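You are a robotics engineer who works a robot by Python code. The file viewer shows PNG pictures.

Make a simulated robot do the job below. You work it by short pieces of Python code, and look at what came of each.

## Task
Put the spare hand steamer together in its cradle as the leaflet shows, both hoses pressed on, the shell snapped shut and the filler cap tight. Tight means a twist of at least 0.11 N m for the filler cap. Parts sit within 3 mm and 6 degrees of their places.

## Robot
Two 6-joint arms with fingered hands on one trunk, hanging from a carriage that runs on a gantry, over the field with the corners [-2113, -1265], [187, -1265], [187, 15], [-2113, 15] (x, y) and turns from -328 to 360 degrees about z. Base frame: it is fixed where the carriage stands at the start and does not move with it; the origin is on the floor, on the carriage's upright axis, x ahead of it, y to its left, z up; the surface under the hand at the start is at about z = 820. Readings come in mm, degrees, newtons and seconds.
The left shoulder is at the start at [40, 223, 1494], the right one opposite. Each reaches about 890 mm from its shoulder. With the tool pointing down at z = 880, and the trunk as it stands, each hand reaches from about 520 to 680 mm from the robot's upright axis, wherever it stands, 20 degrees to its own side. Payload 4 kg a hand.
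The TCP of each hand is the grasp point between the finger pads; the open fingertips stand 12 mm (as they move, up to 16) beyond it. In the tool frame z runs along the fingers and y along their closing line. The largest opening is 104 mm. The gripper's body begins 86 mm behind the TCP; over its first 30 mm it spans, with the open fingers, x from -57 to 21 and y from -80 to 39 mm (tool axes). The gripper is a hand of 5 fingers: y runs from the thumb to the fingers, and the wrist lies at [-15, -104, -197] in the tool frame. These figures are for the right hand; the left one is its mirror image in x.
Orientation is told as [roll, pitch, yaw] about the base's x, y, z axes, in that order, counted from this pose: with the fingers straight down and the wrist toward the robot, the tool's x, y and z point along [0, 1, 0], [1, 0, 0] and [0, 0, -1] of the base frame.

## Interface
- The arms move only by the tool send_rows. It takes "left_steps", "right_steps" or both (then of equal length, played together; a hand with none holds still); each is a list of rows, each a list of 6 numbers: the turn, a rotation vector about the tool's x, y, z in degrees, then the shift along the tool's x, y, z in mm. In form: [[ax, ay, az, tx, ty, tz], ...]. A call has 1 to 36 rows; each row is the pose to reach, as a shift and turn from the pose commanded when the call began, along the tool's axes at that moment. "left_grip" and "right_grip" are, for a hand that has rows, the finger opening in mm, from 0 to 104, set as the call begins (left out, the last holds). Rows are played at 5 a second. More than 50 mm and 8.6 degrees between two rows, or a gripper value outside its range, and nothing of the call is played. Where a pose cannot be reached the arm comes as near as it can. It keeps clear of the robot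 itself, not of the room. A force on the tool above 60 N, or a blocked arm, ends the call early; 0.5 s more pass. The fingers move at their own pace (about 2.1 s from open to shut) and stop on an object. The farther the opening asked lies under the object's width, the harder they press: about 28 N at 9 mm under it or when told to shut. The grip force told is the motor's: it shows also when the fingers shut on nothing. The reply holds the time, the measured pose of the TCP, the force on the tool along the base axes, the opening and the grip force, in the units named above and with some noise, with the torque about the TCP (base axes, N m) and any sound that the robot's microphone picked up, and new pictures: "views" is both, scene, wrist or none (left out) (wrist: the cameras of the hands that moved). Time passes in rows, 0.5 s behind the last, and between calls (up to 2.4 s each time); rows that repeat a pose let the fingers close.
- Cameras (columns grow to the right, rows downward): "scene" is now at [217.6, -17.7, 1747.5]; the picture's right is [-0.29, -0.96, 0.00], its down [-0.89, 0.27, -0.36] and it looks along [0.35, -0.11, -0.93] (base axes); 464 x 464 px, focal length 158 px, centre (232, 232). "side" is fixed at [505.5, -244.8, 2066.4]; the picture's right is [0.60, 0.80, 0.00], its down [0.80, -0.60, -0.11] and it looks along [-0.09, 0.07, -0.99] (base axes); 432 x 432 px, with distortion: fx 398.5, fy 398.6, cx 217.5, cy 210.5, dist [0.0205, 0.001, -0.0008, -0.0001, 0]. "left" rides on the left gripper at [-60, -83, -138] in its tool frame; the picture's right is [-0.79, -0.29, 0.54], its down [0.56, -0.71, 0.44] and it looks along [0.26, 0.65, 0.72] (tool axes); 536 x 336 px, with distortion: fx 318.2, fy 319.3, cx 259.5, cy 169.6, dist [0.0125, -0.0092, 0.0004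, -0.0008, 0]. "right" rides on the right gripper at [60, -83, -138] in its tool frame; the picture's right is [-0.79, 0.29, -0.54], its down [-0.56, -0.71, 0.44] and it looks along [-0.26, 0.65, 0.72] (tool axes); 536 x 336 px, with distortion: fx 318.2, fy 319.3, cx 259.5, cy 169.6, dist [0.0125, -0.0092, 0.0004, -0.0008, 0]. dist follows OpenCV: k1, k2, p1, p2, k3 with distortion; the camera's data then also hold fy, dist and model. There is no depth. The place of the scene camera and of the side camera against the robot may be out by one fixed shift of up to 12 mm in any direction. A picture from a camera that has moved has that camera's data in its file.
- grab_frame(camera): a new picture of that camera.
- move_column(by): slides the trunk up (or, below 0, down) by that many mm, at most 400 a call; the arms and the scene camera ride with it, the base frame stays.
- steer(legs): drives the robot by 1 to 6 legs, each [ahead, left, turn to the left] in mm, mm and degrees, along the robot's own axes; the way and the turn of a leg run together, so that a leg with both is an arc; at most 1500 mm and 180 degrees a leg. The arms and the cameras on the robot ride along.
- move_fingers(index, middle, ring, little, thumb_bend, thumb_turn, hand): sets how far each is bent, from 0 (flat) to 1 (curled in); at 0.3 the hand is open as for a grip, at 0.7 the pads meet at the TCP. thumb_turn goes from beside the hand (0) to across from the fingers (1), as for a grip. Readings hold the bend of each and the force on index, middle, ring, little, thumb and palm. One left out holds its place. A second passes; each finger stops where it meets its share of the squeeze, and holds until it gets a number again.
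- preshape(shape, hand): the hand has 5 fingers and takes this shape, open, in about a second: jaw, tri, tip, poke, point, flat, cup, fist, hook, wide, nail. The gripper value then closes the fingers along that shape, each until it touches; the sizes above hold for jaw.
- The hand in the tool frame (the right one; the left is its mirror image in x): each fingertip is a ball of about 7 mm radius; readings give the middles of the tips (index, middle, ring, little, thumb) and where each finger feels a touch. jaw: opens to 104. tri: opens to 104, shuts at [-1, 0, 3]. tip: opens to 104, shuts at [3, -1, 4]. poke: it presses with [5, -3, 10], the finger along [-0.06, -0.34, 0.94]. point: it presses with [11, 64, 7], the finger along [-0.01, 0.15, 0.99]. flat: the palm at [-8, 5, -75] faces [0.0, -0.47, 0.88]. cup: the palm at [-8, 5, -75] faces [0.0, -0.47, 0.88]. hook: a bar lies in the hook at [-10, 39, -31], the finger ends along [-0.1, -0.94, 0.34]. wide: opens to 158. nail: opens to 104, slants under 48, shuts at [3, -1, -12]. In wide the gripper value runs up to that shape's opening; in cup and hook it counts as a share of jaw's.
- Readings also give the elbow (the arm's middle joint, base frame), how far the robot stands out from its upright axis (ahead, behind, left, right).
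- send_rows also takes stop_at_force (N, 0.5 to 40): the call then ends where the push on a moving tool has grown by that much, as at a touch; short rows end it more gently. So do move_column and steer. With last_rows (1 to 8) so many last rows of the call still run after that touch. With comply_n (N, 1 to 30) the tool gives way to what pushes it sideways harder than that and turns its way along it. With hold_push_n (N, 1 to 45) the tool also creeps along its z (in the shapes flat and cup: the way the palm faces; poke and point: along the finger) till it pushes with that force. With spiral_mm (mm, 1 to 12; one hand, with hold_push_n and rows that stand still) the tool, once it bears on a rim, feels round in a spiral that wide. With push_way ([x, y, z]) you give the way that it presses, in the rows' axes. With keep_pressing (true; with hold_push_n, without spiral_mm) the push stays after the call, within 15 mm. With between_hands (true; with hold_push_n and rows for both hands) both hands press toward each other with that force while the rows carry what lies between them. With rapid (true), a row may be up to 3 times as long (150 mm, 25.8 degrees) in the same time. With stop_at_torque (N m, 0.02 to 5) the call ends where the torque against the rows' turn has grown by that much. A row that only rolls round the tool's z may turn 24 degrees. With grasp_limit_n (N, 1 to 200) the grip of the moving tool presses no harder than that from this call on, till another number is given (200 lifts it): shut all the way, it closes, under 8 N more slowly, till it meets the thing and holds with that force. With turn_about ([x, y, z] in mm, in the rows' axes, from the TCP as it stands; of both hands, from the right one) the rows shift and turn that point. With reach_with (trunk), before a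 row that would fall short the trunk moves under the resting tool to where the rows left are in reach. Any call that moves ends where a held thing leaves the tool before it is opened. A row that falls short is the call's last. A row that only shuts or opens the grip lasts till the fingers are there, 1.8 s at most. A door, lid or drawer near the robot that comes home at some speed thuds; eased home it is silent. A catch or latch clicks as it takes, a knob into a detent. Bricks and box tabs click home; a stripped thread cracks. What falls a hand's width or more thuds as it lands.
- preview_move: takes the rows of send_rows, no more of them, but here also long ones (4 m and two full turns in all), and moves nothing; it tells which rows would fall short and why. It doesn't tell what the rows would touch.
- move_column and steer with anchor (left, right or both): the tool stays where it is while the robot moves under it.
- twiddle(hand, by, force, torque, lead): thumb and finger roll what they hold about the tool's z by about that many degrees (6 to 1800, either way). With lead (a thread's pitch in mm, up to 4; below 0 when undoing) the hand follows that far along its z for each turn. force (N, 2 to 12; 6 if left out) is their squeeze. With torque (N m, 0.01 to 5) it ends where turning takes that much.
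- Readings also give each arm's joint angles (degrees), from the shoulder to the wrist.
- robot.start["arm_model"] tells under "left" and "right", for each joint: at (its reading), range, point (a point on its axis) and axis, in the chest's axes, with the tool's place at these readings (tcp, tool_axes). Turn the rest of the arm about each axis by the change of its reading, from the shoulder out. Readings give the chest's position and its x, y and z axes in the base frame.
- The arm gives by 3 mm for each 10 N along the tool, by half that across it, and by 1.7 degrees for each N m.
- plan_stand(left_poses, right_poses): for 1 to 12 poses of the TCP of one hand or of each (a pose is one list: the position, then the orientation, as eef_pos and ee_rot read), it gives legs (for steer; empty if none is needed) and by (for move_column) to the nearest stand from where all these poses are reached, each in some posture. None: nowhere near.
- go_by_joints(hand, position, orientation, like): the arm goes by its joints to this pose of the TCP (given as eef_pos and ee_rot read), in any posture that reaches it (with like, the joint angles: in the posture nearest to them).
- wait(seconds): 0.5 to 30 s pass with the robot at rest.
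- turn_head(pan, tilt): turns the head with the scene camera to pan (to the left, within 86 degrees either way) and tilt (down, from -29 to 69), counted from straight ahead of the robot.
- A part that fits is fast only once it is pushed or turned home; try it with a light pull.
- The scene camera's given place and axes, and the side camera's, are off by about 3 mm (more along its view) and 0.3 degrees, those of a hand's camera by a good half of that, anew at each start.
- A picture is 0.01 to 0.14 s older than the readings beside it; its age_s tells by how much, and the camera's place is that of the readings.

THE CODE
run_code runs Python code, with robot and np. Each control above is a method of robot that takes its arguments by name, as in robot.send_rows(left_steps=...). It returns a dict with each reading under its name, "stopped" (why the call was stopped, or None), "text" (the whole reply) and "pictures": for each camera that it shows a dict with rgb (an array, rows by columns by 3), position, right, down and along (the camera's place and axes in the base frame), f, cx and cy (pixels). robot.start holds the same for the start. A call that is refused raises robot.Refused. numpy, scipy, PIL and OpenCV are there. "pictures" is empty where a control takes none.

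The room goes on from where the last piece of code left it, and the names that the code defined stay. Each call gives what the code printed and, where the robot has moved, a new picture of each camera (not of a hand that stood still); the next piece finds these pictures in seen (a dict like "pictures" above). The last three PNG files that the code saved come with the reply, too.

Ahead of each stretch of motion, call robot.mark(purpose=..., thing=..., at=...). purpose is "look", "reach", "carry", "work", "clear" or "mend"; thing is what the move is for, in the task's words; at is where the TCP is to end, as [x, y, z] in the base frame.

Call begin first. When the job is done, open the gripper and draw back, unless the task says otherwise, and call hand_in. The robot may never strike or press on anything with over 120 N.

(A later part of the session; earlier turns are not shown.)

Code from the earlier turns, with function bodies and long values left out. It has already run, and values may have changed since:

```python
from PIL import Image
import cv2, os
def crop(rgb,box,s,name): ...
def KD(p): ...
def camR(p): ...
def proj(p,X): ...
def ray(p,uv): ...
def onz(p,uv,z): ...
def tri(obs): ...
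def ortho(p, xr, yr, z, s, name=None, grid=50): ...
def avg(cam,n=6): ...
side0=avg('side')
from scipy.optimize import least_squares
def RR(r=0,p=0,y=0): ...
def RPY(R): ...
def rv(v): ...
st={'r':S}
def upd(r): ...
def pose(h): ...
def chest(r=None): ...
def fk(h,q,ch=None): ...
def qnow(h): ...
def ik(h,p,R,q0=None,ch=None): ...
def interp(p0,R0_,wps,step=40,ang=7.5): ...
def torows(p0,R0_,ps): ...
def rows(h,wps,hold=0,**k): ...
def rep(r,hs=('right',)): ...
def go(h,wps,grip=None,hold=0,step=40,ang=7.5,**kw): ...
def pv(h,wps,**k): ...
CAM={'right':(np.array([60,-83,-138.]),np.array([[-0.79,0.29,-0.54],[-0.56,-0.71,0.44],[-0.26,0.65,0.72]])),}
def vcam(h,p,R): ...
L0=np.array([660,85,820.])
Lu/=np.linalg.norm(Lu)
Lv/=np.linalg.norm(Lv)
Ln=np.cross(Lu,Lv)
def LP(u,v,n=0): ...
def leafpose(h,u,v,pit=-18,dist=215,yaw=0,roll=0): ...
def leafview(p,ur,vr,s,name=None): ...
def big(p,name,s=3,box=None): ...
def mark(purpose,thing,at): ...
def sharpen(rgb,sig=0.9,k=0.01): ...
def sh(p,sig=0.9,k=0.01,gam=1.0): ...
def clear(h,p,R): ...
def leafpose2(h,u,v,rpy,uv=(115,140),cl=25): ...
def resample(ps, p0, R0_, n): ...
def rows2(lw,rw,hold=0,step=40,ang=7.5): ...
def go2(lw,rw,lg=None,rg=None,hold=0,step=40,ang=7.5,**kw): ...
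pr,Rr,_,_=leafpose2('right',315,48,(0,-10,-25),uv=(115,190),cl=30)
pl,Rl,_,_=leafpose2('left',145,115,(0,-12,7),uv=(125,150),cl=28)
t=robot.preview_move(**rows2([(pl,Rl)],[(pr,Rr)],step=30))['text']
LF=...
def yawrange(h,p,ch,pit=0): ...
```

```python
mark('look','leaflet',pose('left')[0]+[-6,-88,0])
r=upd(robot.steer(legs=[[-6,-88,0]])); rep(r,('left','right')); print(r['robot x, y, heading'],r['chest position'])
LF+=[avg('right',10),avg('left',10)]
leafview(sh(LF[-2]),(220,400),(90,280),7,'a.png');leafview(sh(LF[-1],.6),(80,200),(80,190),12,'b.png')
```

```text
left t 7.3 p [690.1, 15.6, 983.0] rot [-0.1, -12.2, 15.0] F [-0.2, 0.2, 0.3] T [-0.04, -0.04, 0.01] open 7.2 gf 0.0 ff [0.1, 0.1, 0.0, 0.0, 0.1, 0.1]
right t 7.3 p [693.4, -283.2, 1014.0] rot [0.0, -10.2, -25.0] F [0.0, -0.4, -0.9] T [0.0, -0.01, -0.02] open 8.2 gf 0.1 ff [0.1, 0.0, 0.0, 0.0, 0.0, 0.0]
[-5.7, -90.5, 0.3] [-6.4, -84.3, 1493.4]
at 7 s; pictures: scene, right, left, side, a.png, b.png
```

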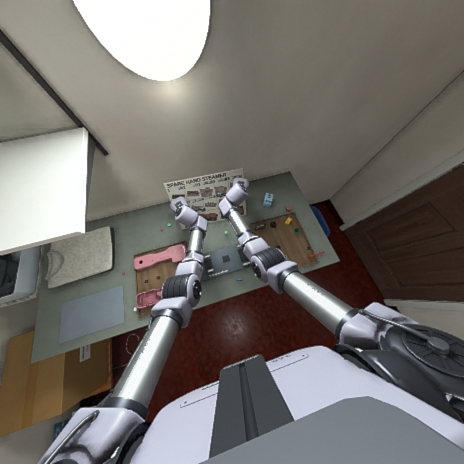

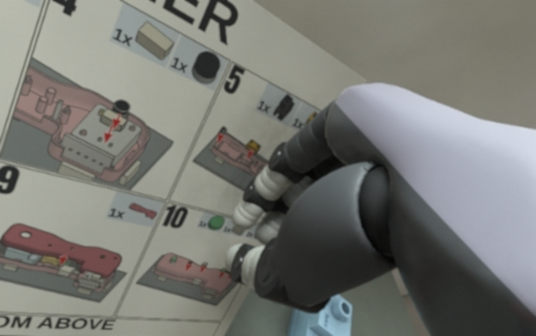

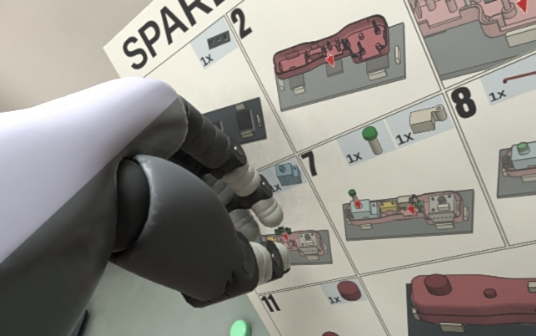

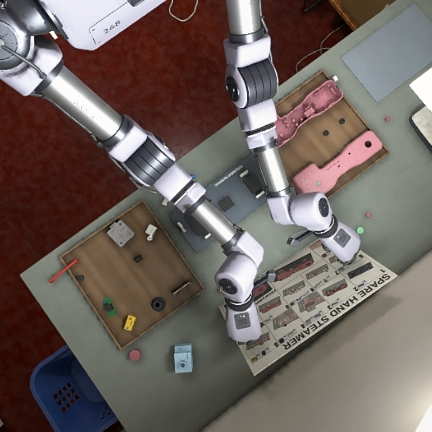

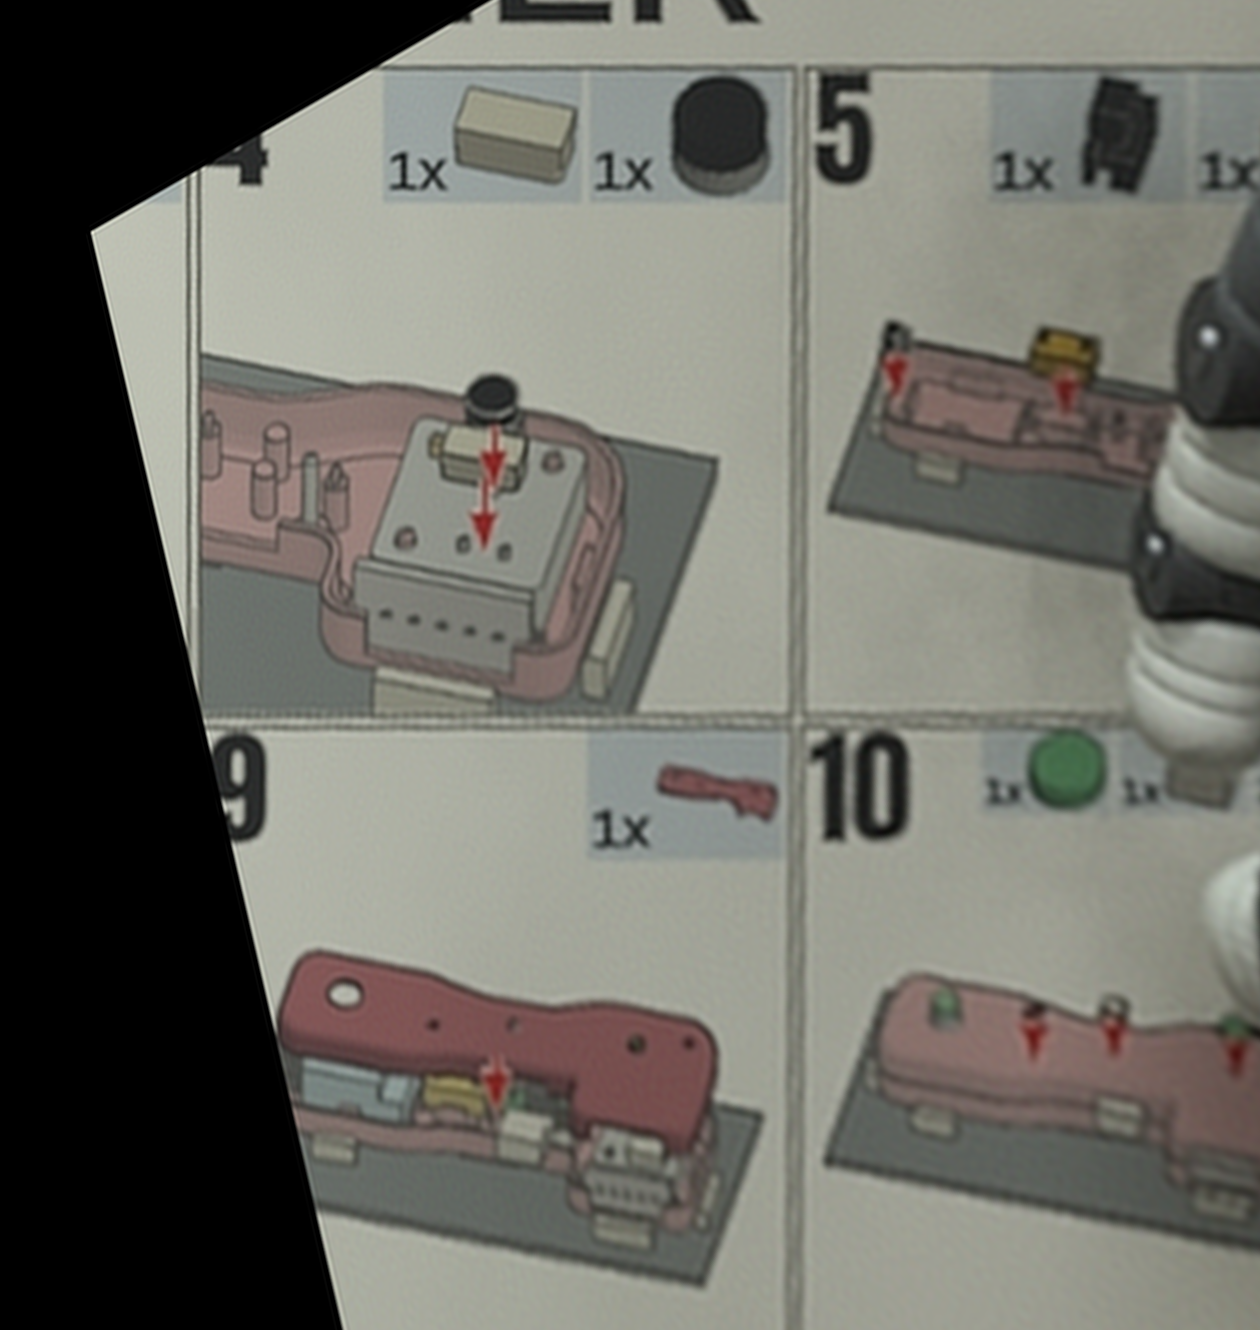

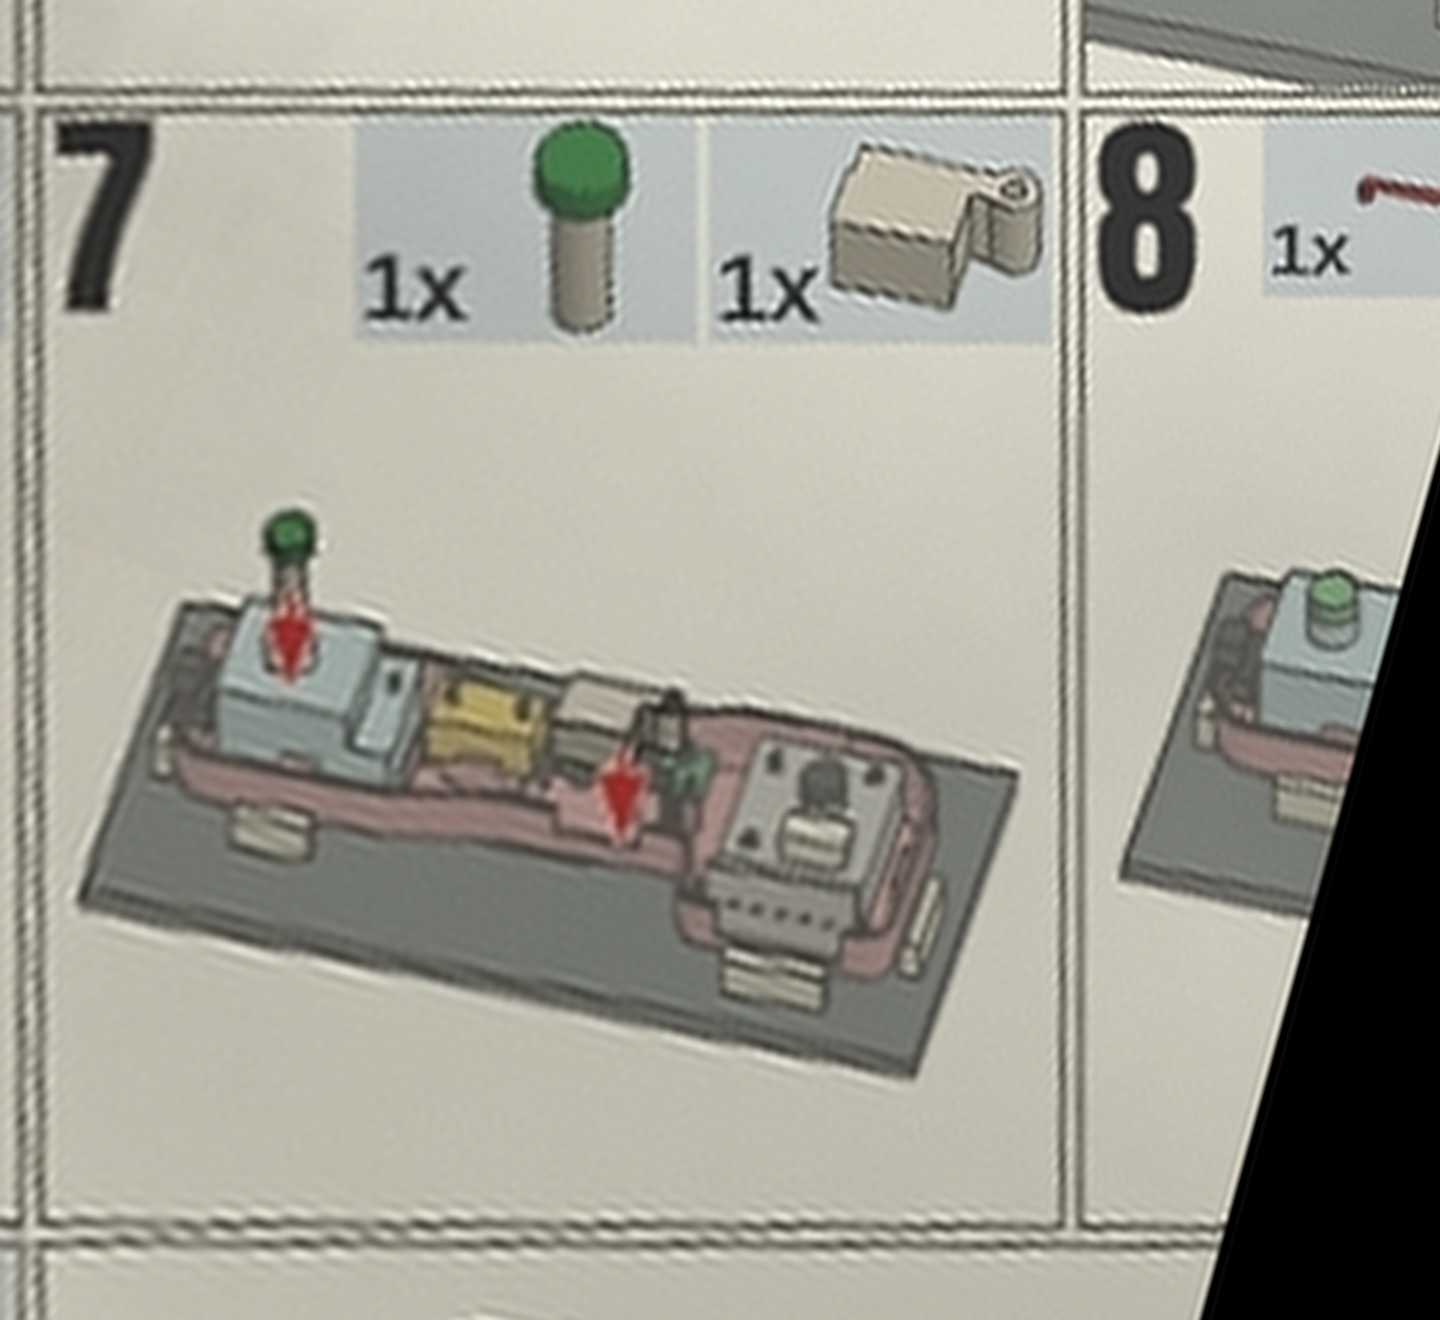

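```python
for cam in ['left','right','scene']:
    ps=[robot.grab_frame(camera=cam) for i in range(12)]
    A=np.array([q['pictures'][cam]['position'] for q in ps]); B=np.array([q['pictures'][cam]['along'] for q in ps])
    print(cam,A.mean(0),A.std(0),B.mean(0)*100,np.degrees(B.std(0)))
    if cam!='scene':
        p,R=pose(cam); print(' from tcp',p+R@CAM[cam][0],' fk',fk(cam,qnow(cam))[0],p)
print(ps[0].keys()); print(r['text'])
for q in LF: print(q['position'],q['along']*100)
leafview(sh(LF[-1],.6),(80,200),(180,280),12,'b.png')
```

```text
left [ 598.2  -71.3 1100. ] [0. 0. 0.] [ 69.13  44.95 -56.58] [0. 0. 0.]
 from tcp [ 599.3   -70.54 1101.18]  fk [689.21  19.85 982.27] [690.1  15.6 983. ]
right [ 621.8 -183.3 1135.9] [0. 0. 0.] [ 58.23 -55.64 -59.27] [0. 0. 0.]
 from tcp [ 622.61 -184.05 1137.31]  fk [ 693.77 -275.22 1013.91] [ 693.4 -283.2 1014. ]
scene [ 211.3 -103.8 1747.5] [0. 0. 0.] [ 34.63 -10.68 -93.2 ] [0. 0. 0.]
dict_keys(['stopped', 'text', 'taken', 'pictures'])
time_s: 7.3
left_eef_pos: [690.1, 15.6, 983.0]
left_ee_rot: [-0.1, -12.2, 15.0]
left_contact_force: [-0.2, 0.2, 0.3]
left_torque: [-0.04, -0.04, 0.01]
left_opening: 7.2
left_grasp_force: 0.0
left_shape: jaw
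left_bend: [0.67, 0.67, 0.67, 0.66, 0.68, 1.0]
left_finger forces: [0.1, 0.1, 0.0, 0.0, 0.1, 0.1]
left_fingertips: [[-5.4, 12.6, 4.0], [9.9, 10.7, 4.3], [27.0, 11.1, 0.6], [46.9, 13.0, -12.2], [0.1, -12.6, 3.8]]
left_joint angles: [36.4, -17.1, 0.0, 31.4, -59.3, -32.9, 60.8]
left_elbow: [252.6, 36.1, 1249.3]
right_eef_pos: [693.4, -283.2, 1014.0]
right_ee_rot: [0.0, -10.2, -25.0]
right_contact_force: [0.0, -0.4, -0.9]
right_torque: [0.0, -0.01, -0.02]
right_opening: 8.2
right_grasp_force: 0.1
right_shape: jaw
right_bend: [0.67, 0.67, 0.66, 0.67, 0.66, 1.0]
right_finger forces: [0.1, 0.0, 0.0, 0.0, 0.0, 0.0]
right_fingertips: [[5.9, 10.9, 3.6], [-10.1, 11.7, 3.8], [-27.2, 11.2, 1.4], [-45.7, 11.7, -12.0], [-0.4, -12.3, 3.3]]
right_joint angles: [35.4, -12.0, 0.0, 43.9, -45.7, -44.2, 51.9]
right_elbow: [252.8, -236.3, 1236.0]
trunk travel left (down, up): [-667.0, 133.0]
robot x, y, heading: [-5.7, -90.5, 0.3]
stands out: [740.0, 94.0, 292.0, 289.0]
chest position: [-6.4, -84.3, 1493.4]
chest axes: [[1.0, -0.0002, -0.0001], [0.0002, 1.0, -0.0003], [0.0001, 0.0003, 1.0]]
head pan, tilt: [-17.1, 68.8]
[ 588.  -266.7 1139.7] [ 83.55 -25.52 -48.66]
[ 627.2  -95.3 1136. ] [ 58.08 -55.75 -59.32]
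[ 604.9   13.5 1100.2] [ 68.95  45.1  -56.67]
[ 621.8 -183.3 1135.9] [ 58.23 -55.64 -59.27]
[ 598.2  -71.3 1100. ] [ 69.13  44.95 -56.58]
at 7 s; pictures: b.png
```

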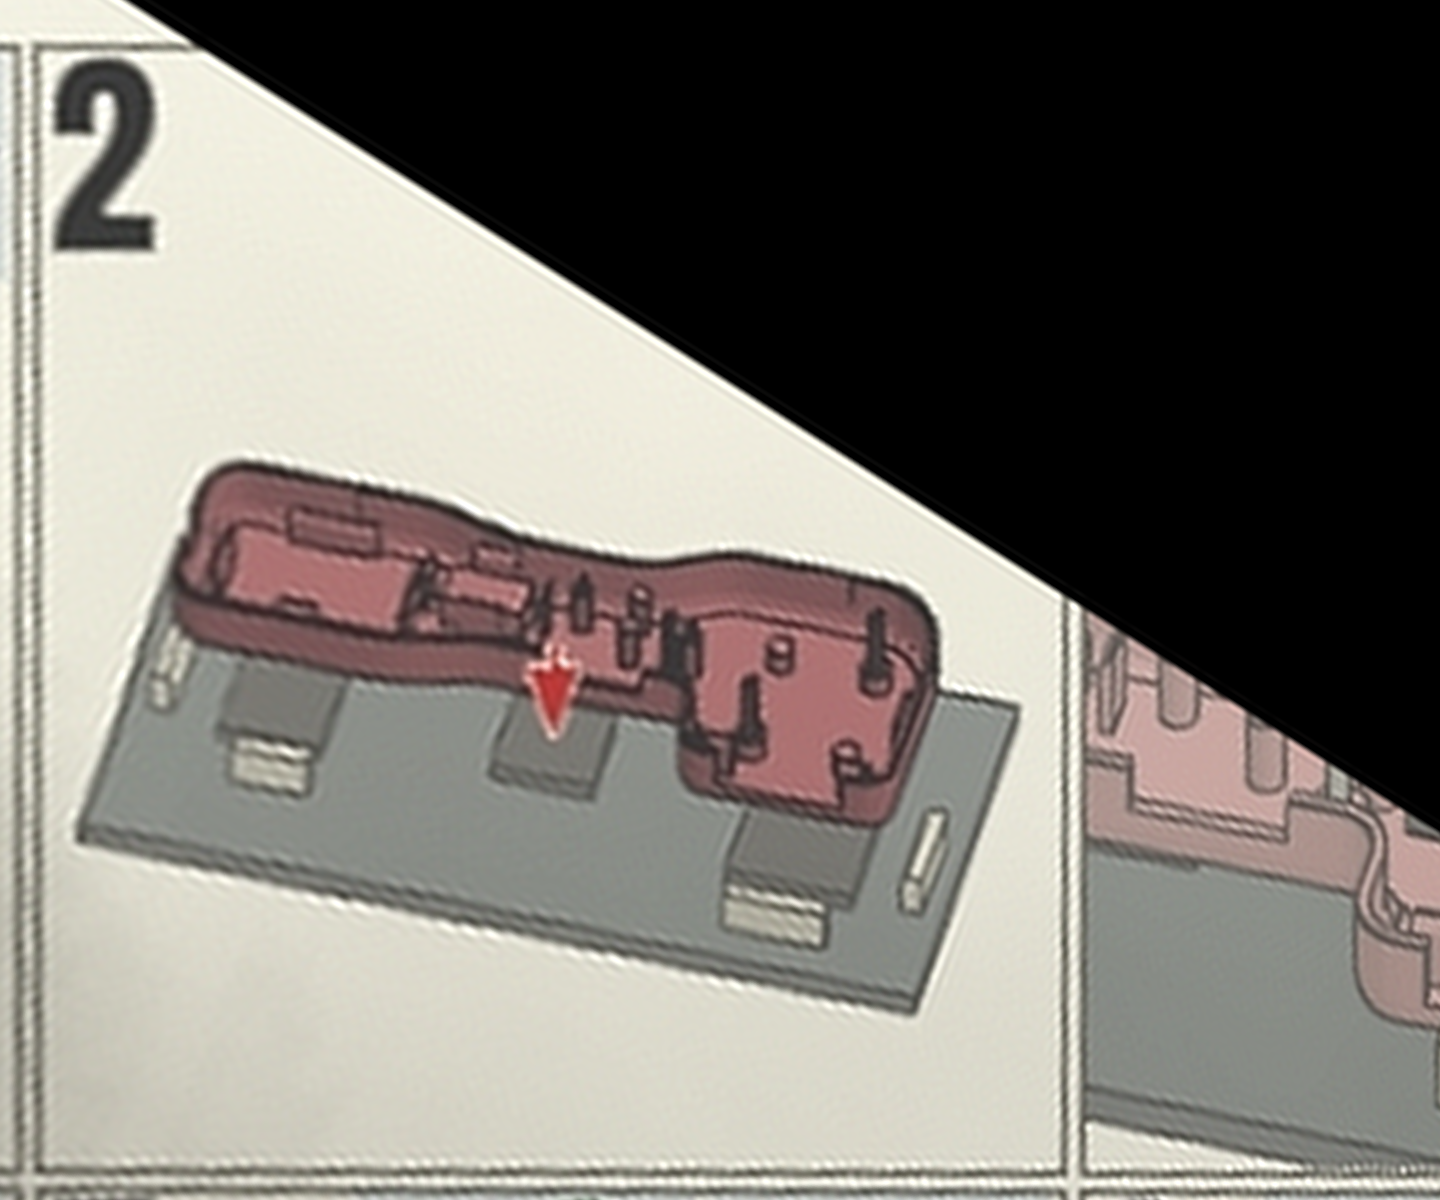

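```python
import pickle
LOG=[]  # (name, camera, picture, readings)
def snap(cam,name=None,n=8):
    p=avg(cam,n); p['cam']=cam; p['name']=name
    p['rd']={k:v for k,v in st['r'].items() if k not in('pictures','text','arm_model')}
    LOG.append(p); return p
CT={'left':[],'right':[]}
def notecam():
    for h in ['left','right']:
        c=robot.grab_frame(camera=h)['pictures'][h]; p,R=pose(h)
        CT[h].append((R.T@(c['position']-p),camR(c)@R))
notecam()
mark('look','leaflet',pose('left')[0]+[-8,-92,0])
r=upd(robot.steer(legs=[[-8,-92,0]])); rep(r,('left','right')); print(r['robot x, y, heading'],r['chest position'])
notecam()
LF+=[snap('right',n=12),snap('left',n=12)]
leafview(sh(LF[-2]),(330,430),(150,280),11,'a.png');leafview(sh(LF[-1],.55),(160,260),(90,190),14,'b.png');leafview(sh(LF[-1],.55),(160,260),(180,260),14,'c.png')
```

```text
left t 8.7 p [683.1, -77.1, 981.6] rot [-0.1, -12.2, 14.8] F [0.4, -0.7, 0.9] T [0.02, -0.01, -0.03] open 7.2 gf 0.0 ff [0.1, 0.1, 0.1, 0.1, 0.0, 0.0]
right t 8.7 p [683.1, -374.2, 1014.0] rot [0.1, -10.2, -25.1] F [0.1, 0.3, 0.5] T [-0.01, 0.02, -0.01] open 8.2 gf 0.0 ff [0.0, 0.0, 0.0, 0.0, 0.0, 0.0]
[-11.1, -176.9, -0.2] [-14.8, -177.6, 1493.3]
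at 9 s; pictures: scene, right, left, side, a.png, b.png, c.png
```

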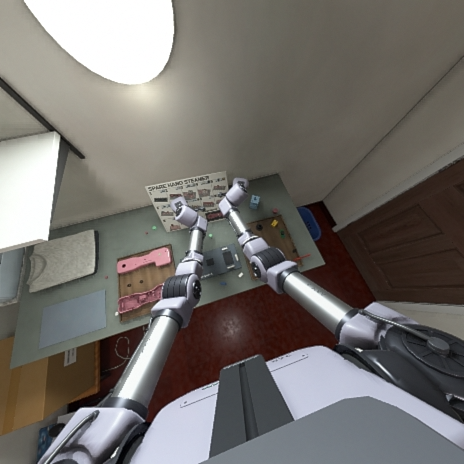

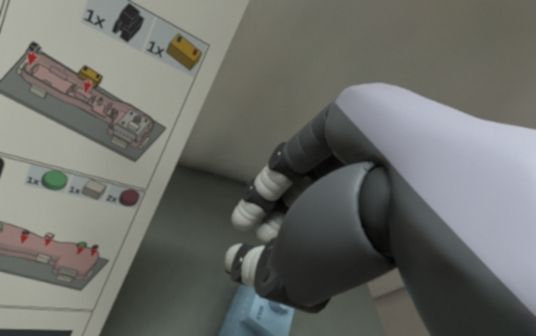

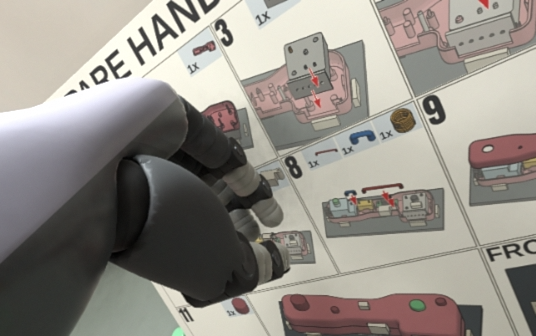

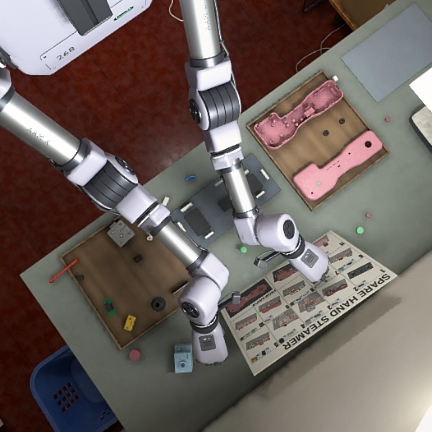

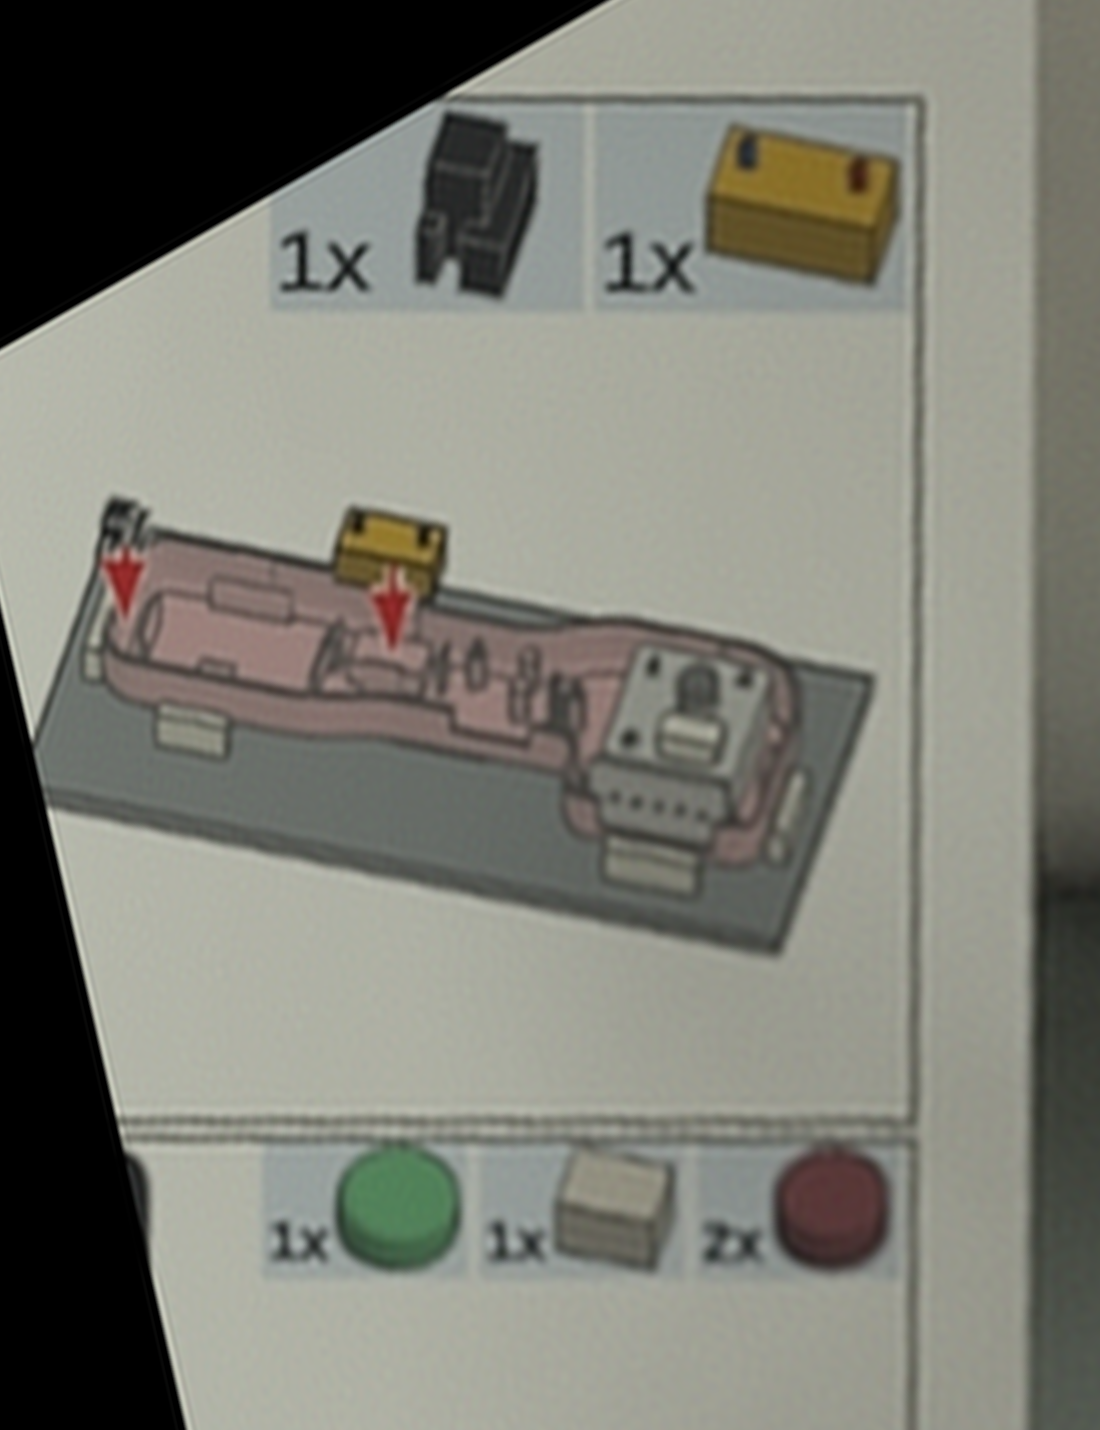

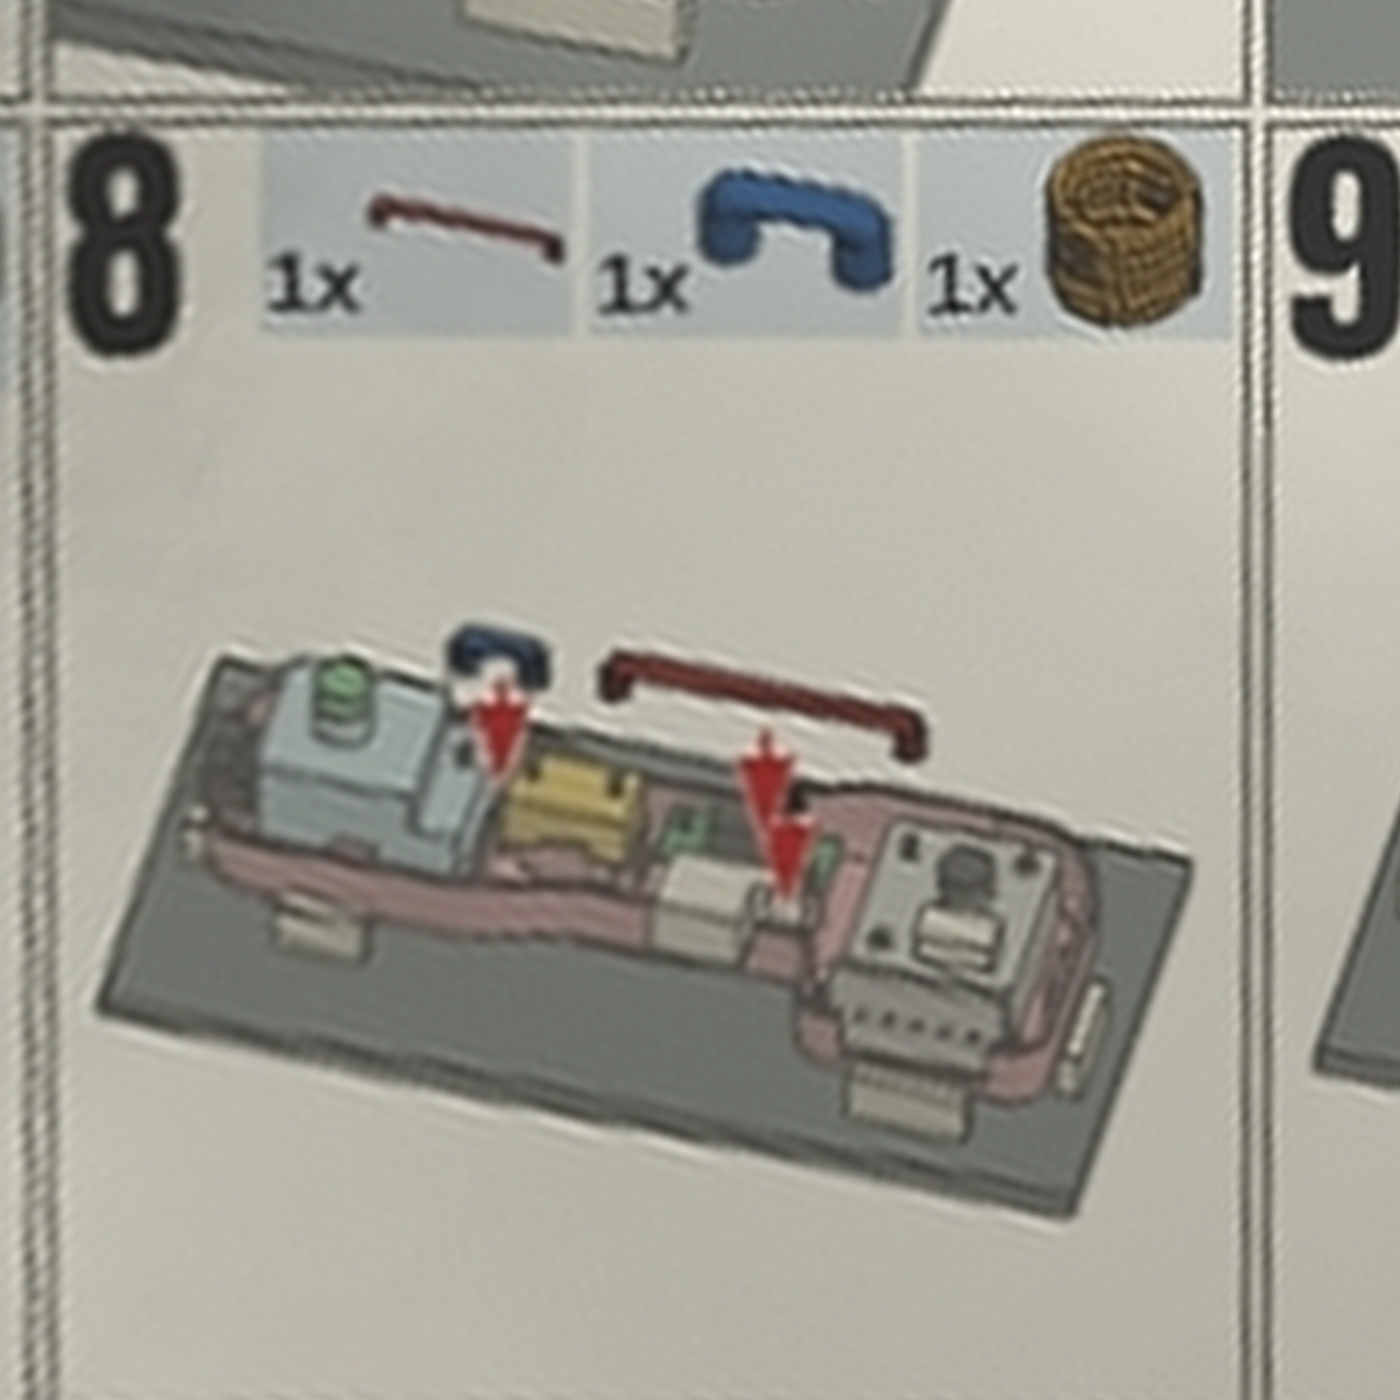

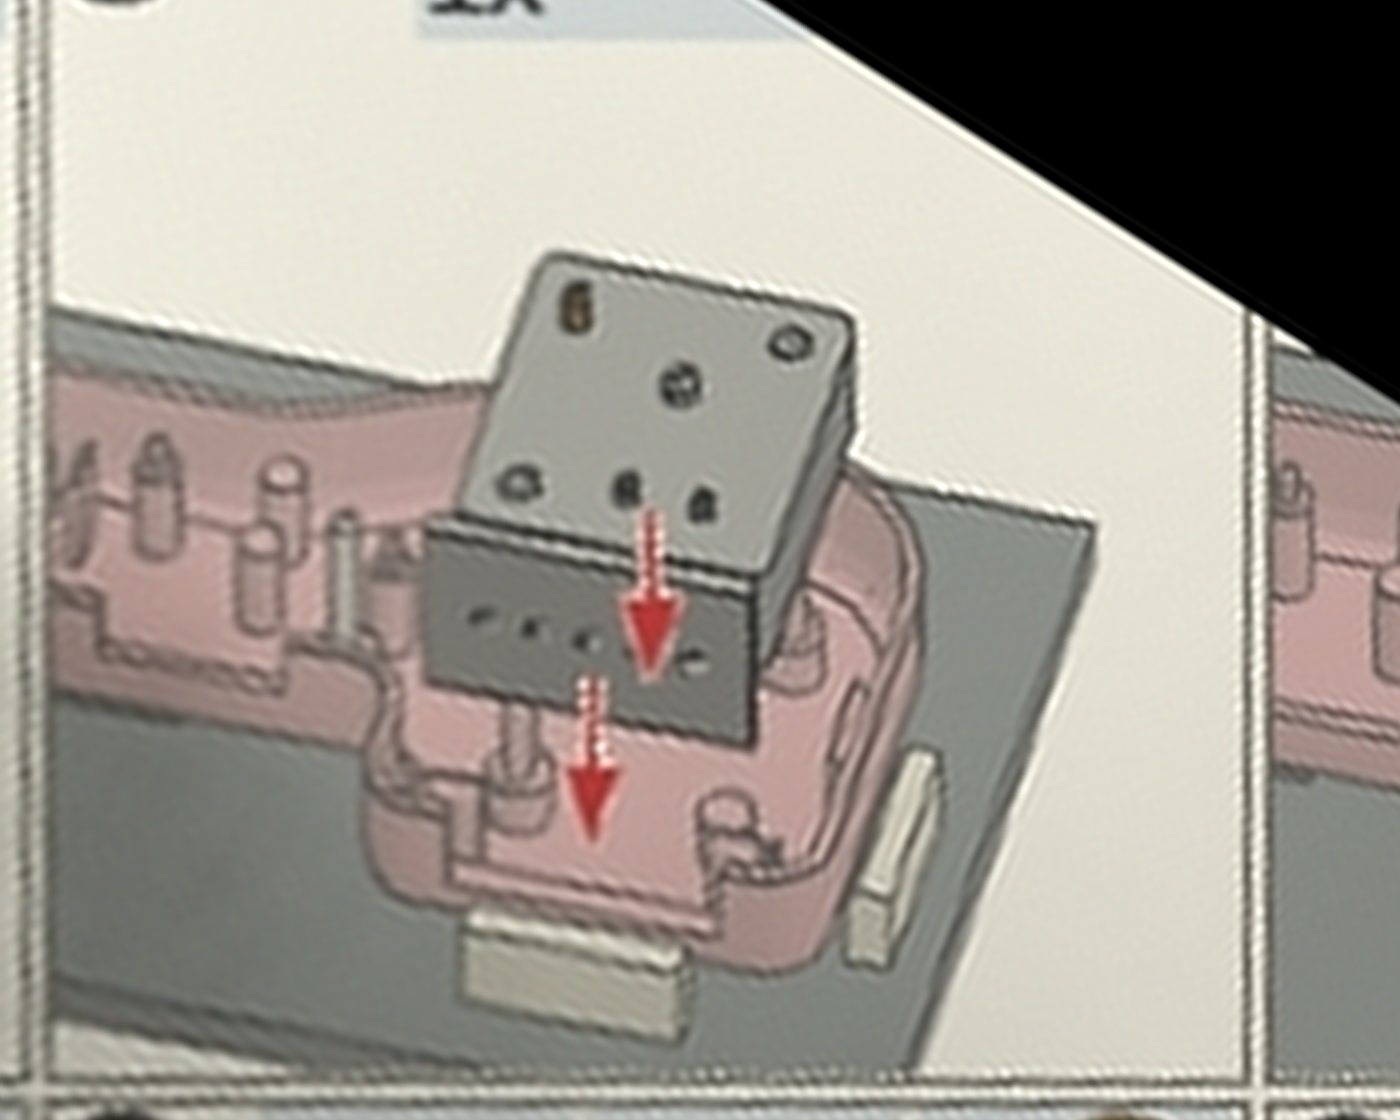

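```python
a=leafview(sh(LF[-1],.55),(40,260),(20,100),7); b=leafview(sh(LF[4],.55),(0,220),(20,100),7)
im=Image.new('RGB',(a.width,a.height*2)); im.paste(a,(0,0)); im.paste(b,(0,a.height)); im.save('a.png')
for h in CT: print(h,[c[0] for c in CT[h]],CAM[h][0])
# mask of the hand in the hand pictures
def handmask(h):
    m=np.full((336,536),255,np.uint8)
    poly=np.array([[215,335],[215,215],[260,140],[330,75],[400,70],[535,115],[535,335]]) if h=='right' else np.array([[0,100],[130,65],[190,80],[260,150],[300,230],[300,335],[0,335]])
    cv2.fillPoly(m,[poly],0); return m
LFc=['right','right','left','right','left','right','left']
sift=cv2.SIFT_create(contrastThreshold=0.02)
FE=[]
for q,h in zip(LF,LFc):
    im=np.array(leafview(q,(-20,440),(0,310),3)); mk=dict(q); mk['rgb']=cv2.erode(np.dstack([handmask(h)]*3),np.ones((9,9),np.uint8),borderValue=0)
    mk=(np.array(leafview(mk,(-20,440),(0,310),3))[...,0]>250).astype(np.uint8)*255
    g=cv2.GaussianBlur(cv2.cvtColor(im,cv2.COLOR_RGB2GRAY),(0,0),1.6 if h=='left' else 0.8)
    k,d=sift.detectAndCompute(g,mk); xy=np.array([x.pt for x in k]); uvl=np.c_[-20+(xy[:,0]+.5)/3,310-(xy[:,1]+.5)/3]
    FE.append((uvl,d,proj(q,L0+uvl[:,:1]*Lu+uvl[:,1:]*Lv)))
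MT=[]
for i in range(7):
  for j in range(i+1,7):
    ms=cv2.BFMatcher().knnMatch(FE[i][1],FE[j][1],k=2)
    ms=[m for m,n in ms if m.distance<0.75*n.distance and np.linalg.norm(FE[i][0][m.queryIdx]-FE[j][0][m.trainIdx])<25]
    if len(ms)<10: continue
    A=np.array([FE[i][0][m.queryIdx] for m in ms]);B=np.array([FE[j][0][m.trainIdx] for m in ms])
    Hh,inl=cv2.findHomography(A,B,cv2.RANSAC,0.5); inl=inl.ravel()>0
    MT.append((i,j,np.array([FE[i][2][m.queryIdx] for m in ms])[inl],np.array([FE[j][2][m.trainIdx] for m in ms])[inl]))
    print(i,j,inl.sum(),(B-A)[inl].mean(0))
```

```text
left [array([ -60.39,  -84.02, -137.76]), array([ -60.81,  -84.86, -139.79])] [ -59.94  -82.54 -138.65]
right [array([  60.28,  -83.83, -138.94]), array([  60.06,  -81.82, -139.29])] [  59.94  -82.55 -140.14]
0 3 199 [ 5.43 -1.67]
0 5 97 [-0.56 -1.1 ]
0 6 32 [7.67 3.32]
1 3 32 [-5.4   0.75]
1 4 32 [2.83 5.05]
1 6 227 [-3.71  5.49]
2 4 25 [-8.33  0.16]
3 5 23 [-6.38  0.27]
3 6 46 [2.41 5.11]
4 6 38 [-6.76  0.68]
at 9 s; pictures: a.png
```

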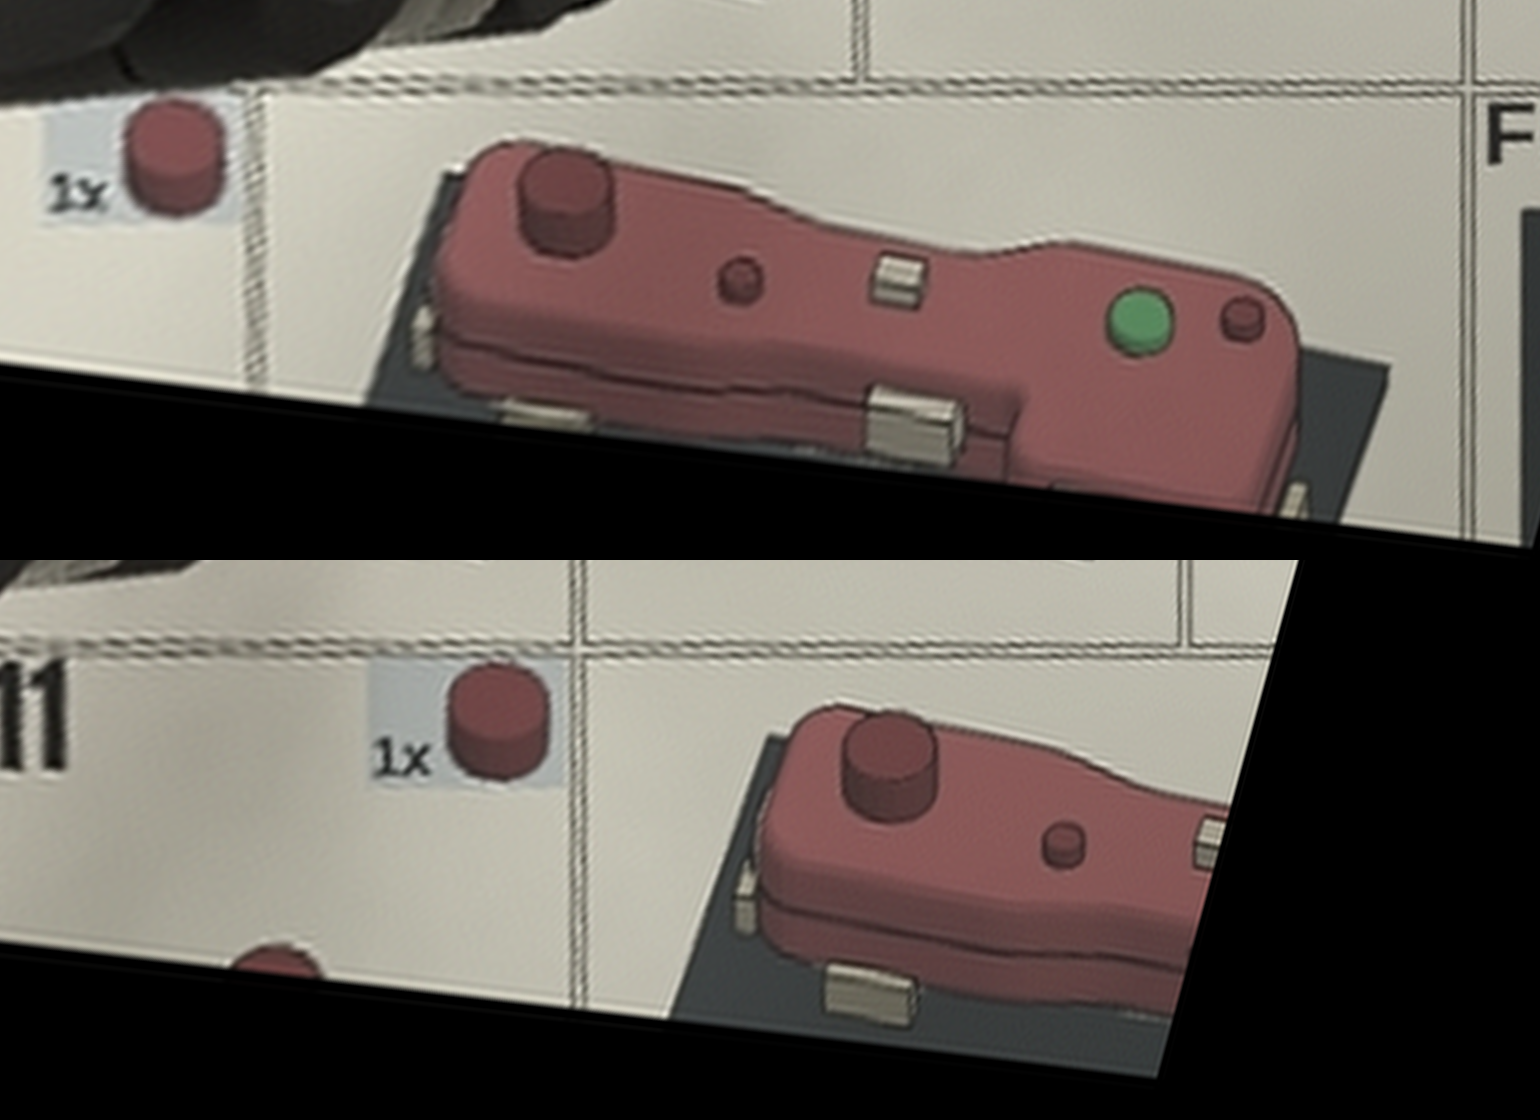

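```python
def corr(p,x):
    # x: 3 shift (camera axes, mm), 3 turn (camera axes, deg)
    q=dict(p); M=camR(p); U,_,Vt=np.linalg.svd(M); M=U@Vt
    q['position']=p['position']+M.T@x[:3]; M2=rv(x[3:6]).T@M
    q['right'],q['down'],q['along']=M2; return q
def rays(p,uv):
    K,d=KD(p); n=cv2.undistortPoints(np.array(uv,float).reshape(-1,1,2),K,d).reshape(-1,2)
    v=np.c_[n,np.ones(len(n))]@np.linalg.inv(camR(p)).T; return v/np.linalg.norm(v,axis=1)[:,None]
def lres(x,per=False,verbose=False):
    n=Ln+Lu*x[1]/100+Lv*x[2]/100; n/=np.linalg.norm(n); o=LP(200,150,x[0])
    C=[corr(q,(x[3:9] if h=='right' else x[9:15])+(x[15+6*i:21+6*i] if per else 0)) for i,(q,h) in enumerate(zip(LF,LFc))]
    out=[]
    for i,j,a,b in MT:
        v=rays(C[i],a); X=C[i]['position']+v*(((o-C[i]['position'])@n)/(v@n))[:,None]
        e=proj(C[j],X)-b; out.append(e.ravel()*min(1,(30/len(a))**.5))
        if verbose: print(i,j,e.mean(0),e.std(0))
    w=np.array([1/1.7]*3+[1/.17]*3)*0.5
    out+=[x[3:9]*w,x[9:15]*w]
    if per: out.append(x[15:]*np.tile([1/.5]*3+[1/.1]*3,7)*0.5)
    return np.concatenate(out)
s=least_squares(lres,np.zeros(15)); print(s.x); lres(s.x,verbose=True)
s2=least_squares(lambda x:lres(x,True),np.r_[s.x,np.zeros(42)]); print(s2.x[:15]); print(s2.x[15:].reshape(7,6)); _=lres(s2.x,True,True)
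```

```text
[11.88  0.58 -0.52  0.01 -2.95 -0.29 -0.42  0.07 -0.51 -0.96  1.54  2.71  0.16  0.38 -0.25]
0 3 [-0.12 -0.08] [0.3 0.3]
0 5 [0.46 0.02] [0.28 0.28]
0 6 [-0.2   0.03] [0.44 0.21]
1 3 [-0.78  0.31] [0.37 0.74]
1 4 [ 0.29 -0.27] [0.21 0.22]
1 6 [-0.37  0.4 ] [0.26 0.25]
2 4 [ 1.3  -0.95] [0.29 0.38]
3 5 [ 0.81 -0.33] [0.48 0.54]
3 6 [ 0.19 -0.04] [0.39 0.32]
4 6 [-0.75  0.55] [0.19 0.15]
[12.87  0.36 -1.03  0.6  -1.05 -0.82 -0.11  0.05 -0.15  0.14  0.56  1.26  0.01 -0.06 -0.07]
[[-0.17  0.09 -0.16  0.09 -0.05 -0.13]
 [ 0.35 -0.04  0.28 -0.01  0.06  0.07]
 [-0.43  0.07  0.09 -0.02 -0.04 -0.01]
 [ 0.15 -0.23 -0.54 -0.12  0.    0.04]
 [ 0.25 -0.23 -0.23  0.04  0.06  0.01]
 [-0.27  0.09  0.34 -0.    0.01 -0.03]
 [ 0.2   0.21  0.25 -0.01 -0.03 -0.02]]
0 3 [ 0.02 -0.01] [0.19 0.19]
0 5 [-0.02  0.03] [0.28 0.26]
0 6 [ 0.   -0.02] [0.16 0.14]
1 3 [0.01 0.01] [0.3  0.32]
1 4 [-0.03  0.02] [0.2  0.15]
1 6 [ 0.02 -0.02] [0.24 0.21]
2 4 [ 0.01 -0.  ] [0.2  0.15]
3 5 [ 0.03 -0.05] [0.37 0.33]
3 6 [0.02 0.02] [0.31 0.24]
4 6 [-0.04  0.03] [0.16 0.13]
at 9 s; pictures: none, as the robot has not moved
```

```python
for h,sx in [('left',-1),('right',1)]:
    Ms=[CAM[h][1]]+[c[1] for c in CT[h]]; U,_,Vt=np.linalg.svd(np.mean(Ms,0))
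    CAM[h]=(np.array([60.*sx,-83.2,-138.6]),U@Vt)
crad=np.array([[468,42,828],[468,-292,828],[315,-292,828],[315,42,828]])
def vis(h,p,R,X):
    uv=proj(vcam(h,np.array(p,float),R),X); return uv.round().astype(int).tolist()
for p,rpy in [((430,-330,1000),(0,0,60)),((450,-290,990),(0,0,75)),((470,-300,1000),(0,0,90)),((480,-290,1020),(-10,0,90)),((500,-250,1020),(-15,0,90))]:
    print(p,rpy,vis('right',p,RR(*rpy),crad),ik('right',np.array(p),RR(*rpy)))
shl=np.array([[345,385,848],[280,385,848],[350,95,848],[250,95,848],[310,235,848]])
for p,rpy in [((290,250,990),(0,0,0)),((270,300,980),(0,0,0)),((300,300,980),(0,0,-20))]:
    print(p,rpy,vis('left',p,RR(*rpy),shl),ik('left',np.array(p),RR(*rpy)))
ortho(side0,(180,620),(40,460),845,3,'a.png'); ortho(side0 ,(180,760),(-760,-140),835,2,None).save('b0.png')
sd=snap('side'); 
```

```text
(430, -330, 1000) (0, 0, 60) [[179, 23], [190, 248], [2, 249], [57, -26]] (array([  4.25,  -5.39, 105.3 ,  26.3 , -89.86, -56.12]), np.float64(4.0194366942304643e-13))
(450, -290, 990) (0, 0, 75) [[225, 60], [175, 294], [-29, 252], [120, 1]] (array([ 11.68,  -9.53,  94.19,  26.13, -94.4 , -69.4 ]), np.float64(1.7053025658242404e-13))
(470, -300, 1000) (0, 0, 90) [[259, 86], [156, 280], [-11, 191], [178, 21]] (array([  19.79,   -6.79,   85.46,   31.34, -101.94,  -80.39]), np.float64(2.7847474288855413e-13))
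(480, -290, 1020) (-10, 0, 90) [[231, 79], [103, 271], [-80, 165], [153, -2]] (array([  17.01,    5.62,   79.36, -137.36,   87.88,   86.85]), np.float64(1.6077746776921858e-13))
(500, -250, 1020) (-15, 0, 90) [[205, 73], [32, 294], [-209, 164], [119, -24]] (array([  17.51,    0.26,   78.53, -142.36,   83.  ,   84.37]), np.float64(9.79621742067939e-13))
(290, 250, 990) (0, 0, 0) [[221, 295], [235, 363], [480, 132], [593, 231], [359, 255]] (array([-42.99,  48.13, 117.42,  12.93, -34.91,  37.19]), np.float64(1.4210854715202004e-13))
(270, 300, 980) (0, 0, 0) [[247, 253], [266, 316], [520, 75], [649, 158], [394, 203]] (array([-51.57,  59.31, 108.72,   3.48, -19.59,  56.18]), np.float64(1.9691137908567693e-13))
(300, 300, 980) (0, 0, -20) [[256, 317], [300, 384], [455, 74], [592, 112], [392, 215]] (array([-43.54,  63.97, 108.58,  50.85, -19.52,   0.69]), np.float64(2.0495186137532011e-13))
at 9 s; pictures: a.png, b0.png
```

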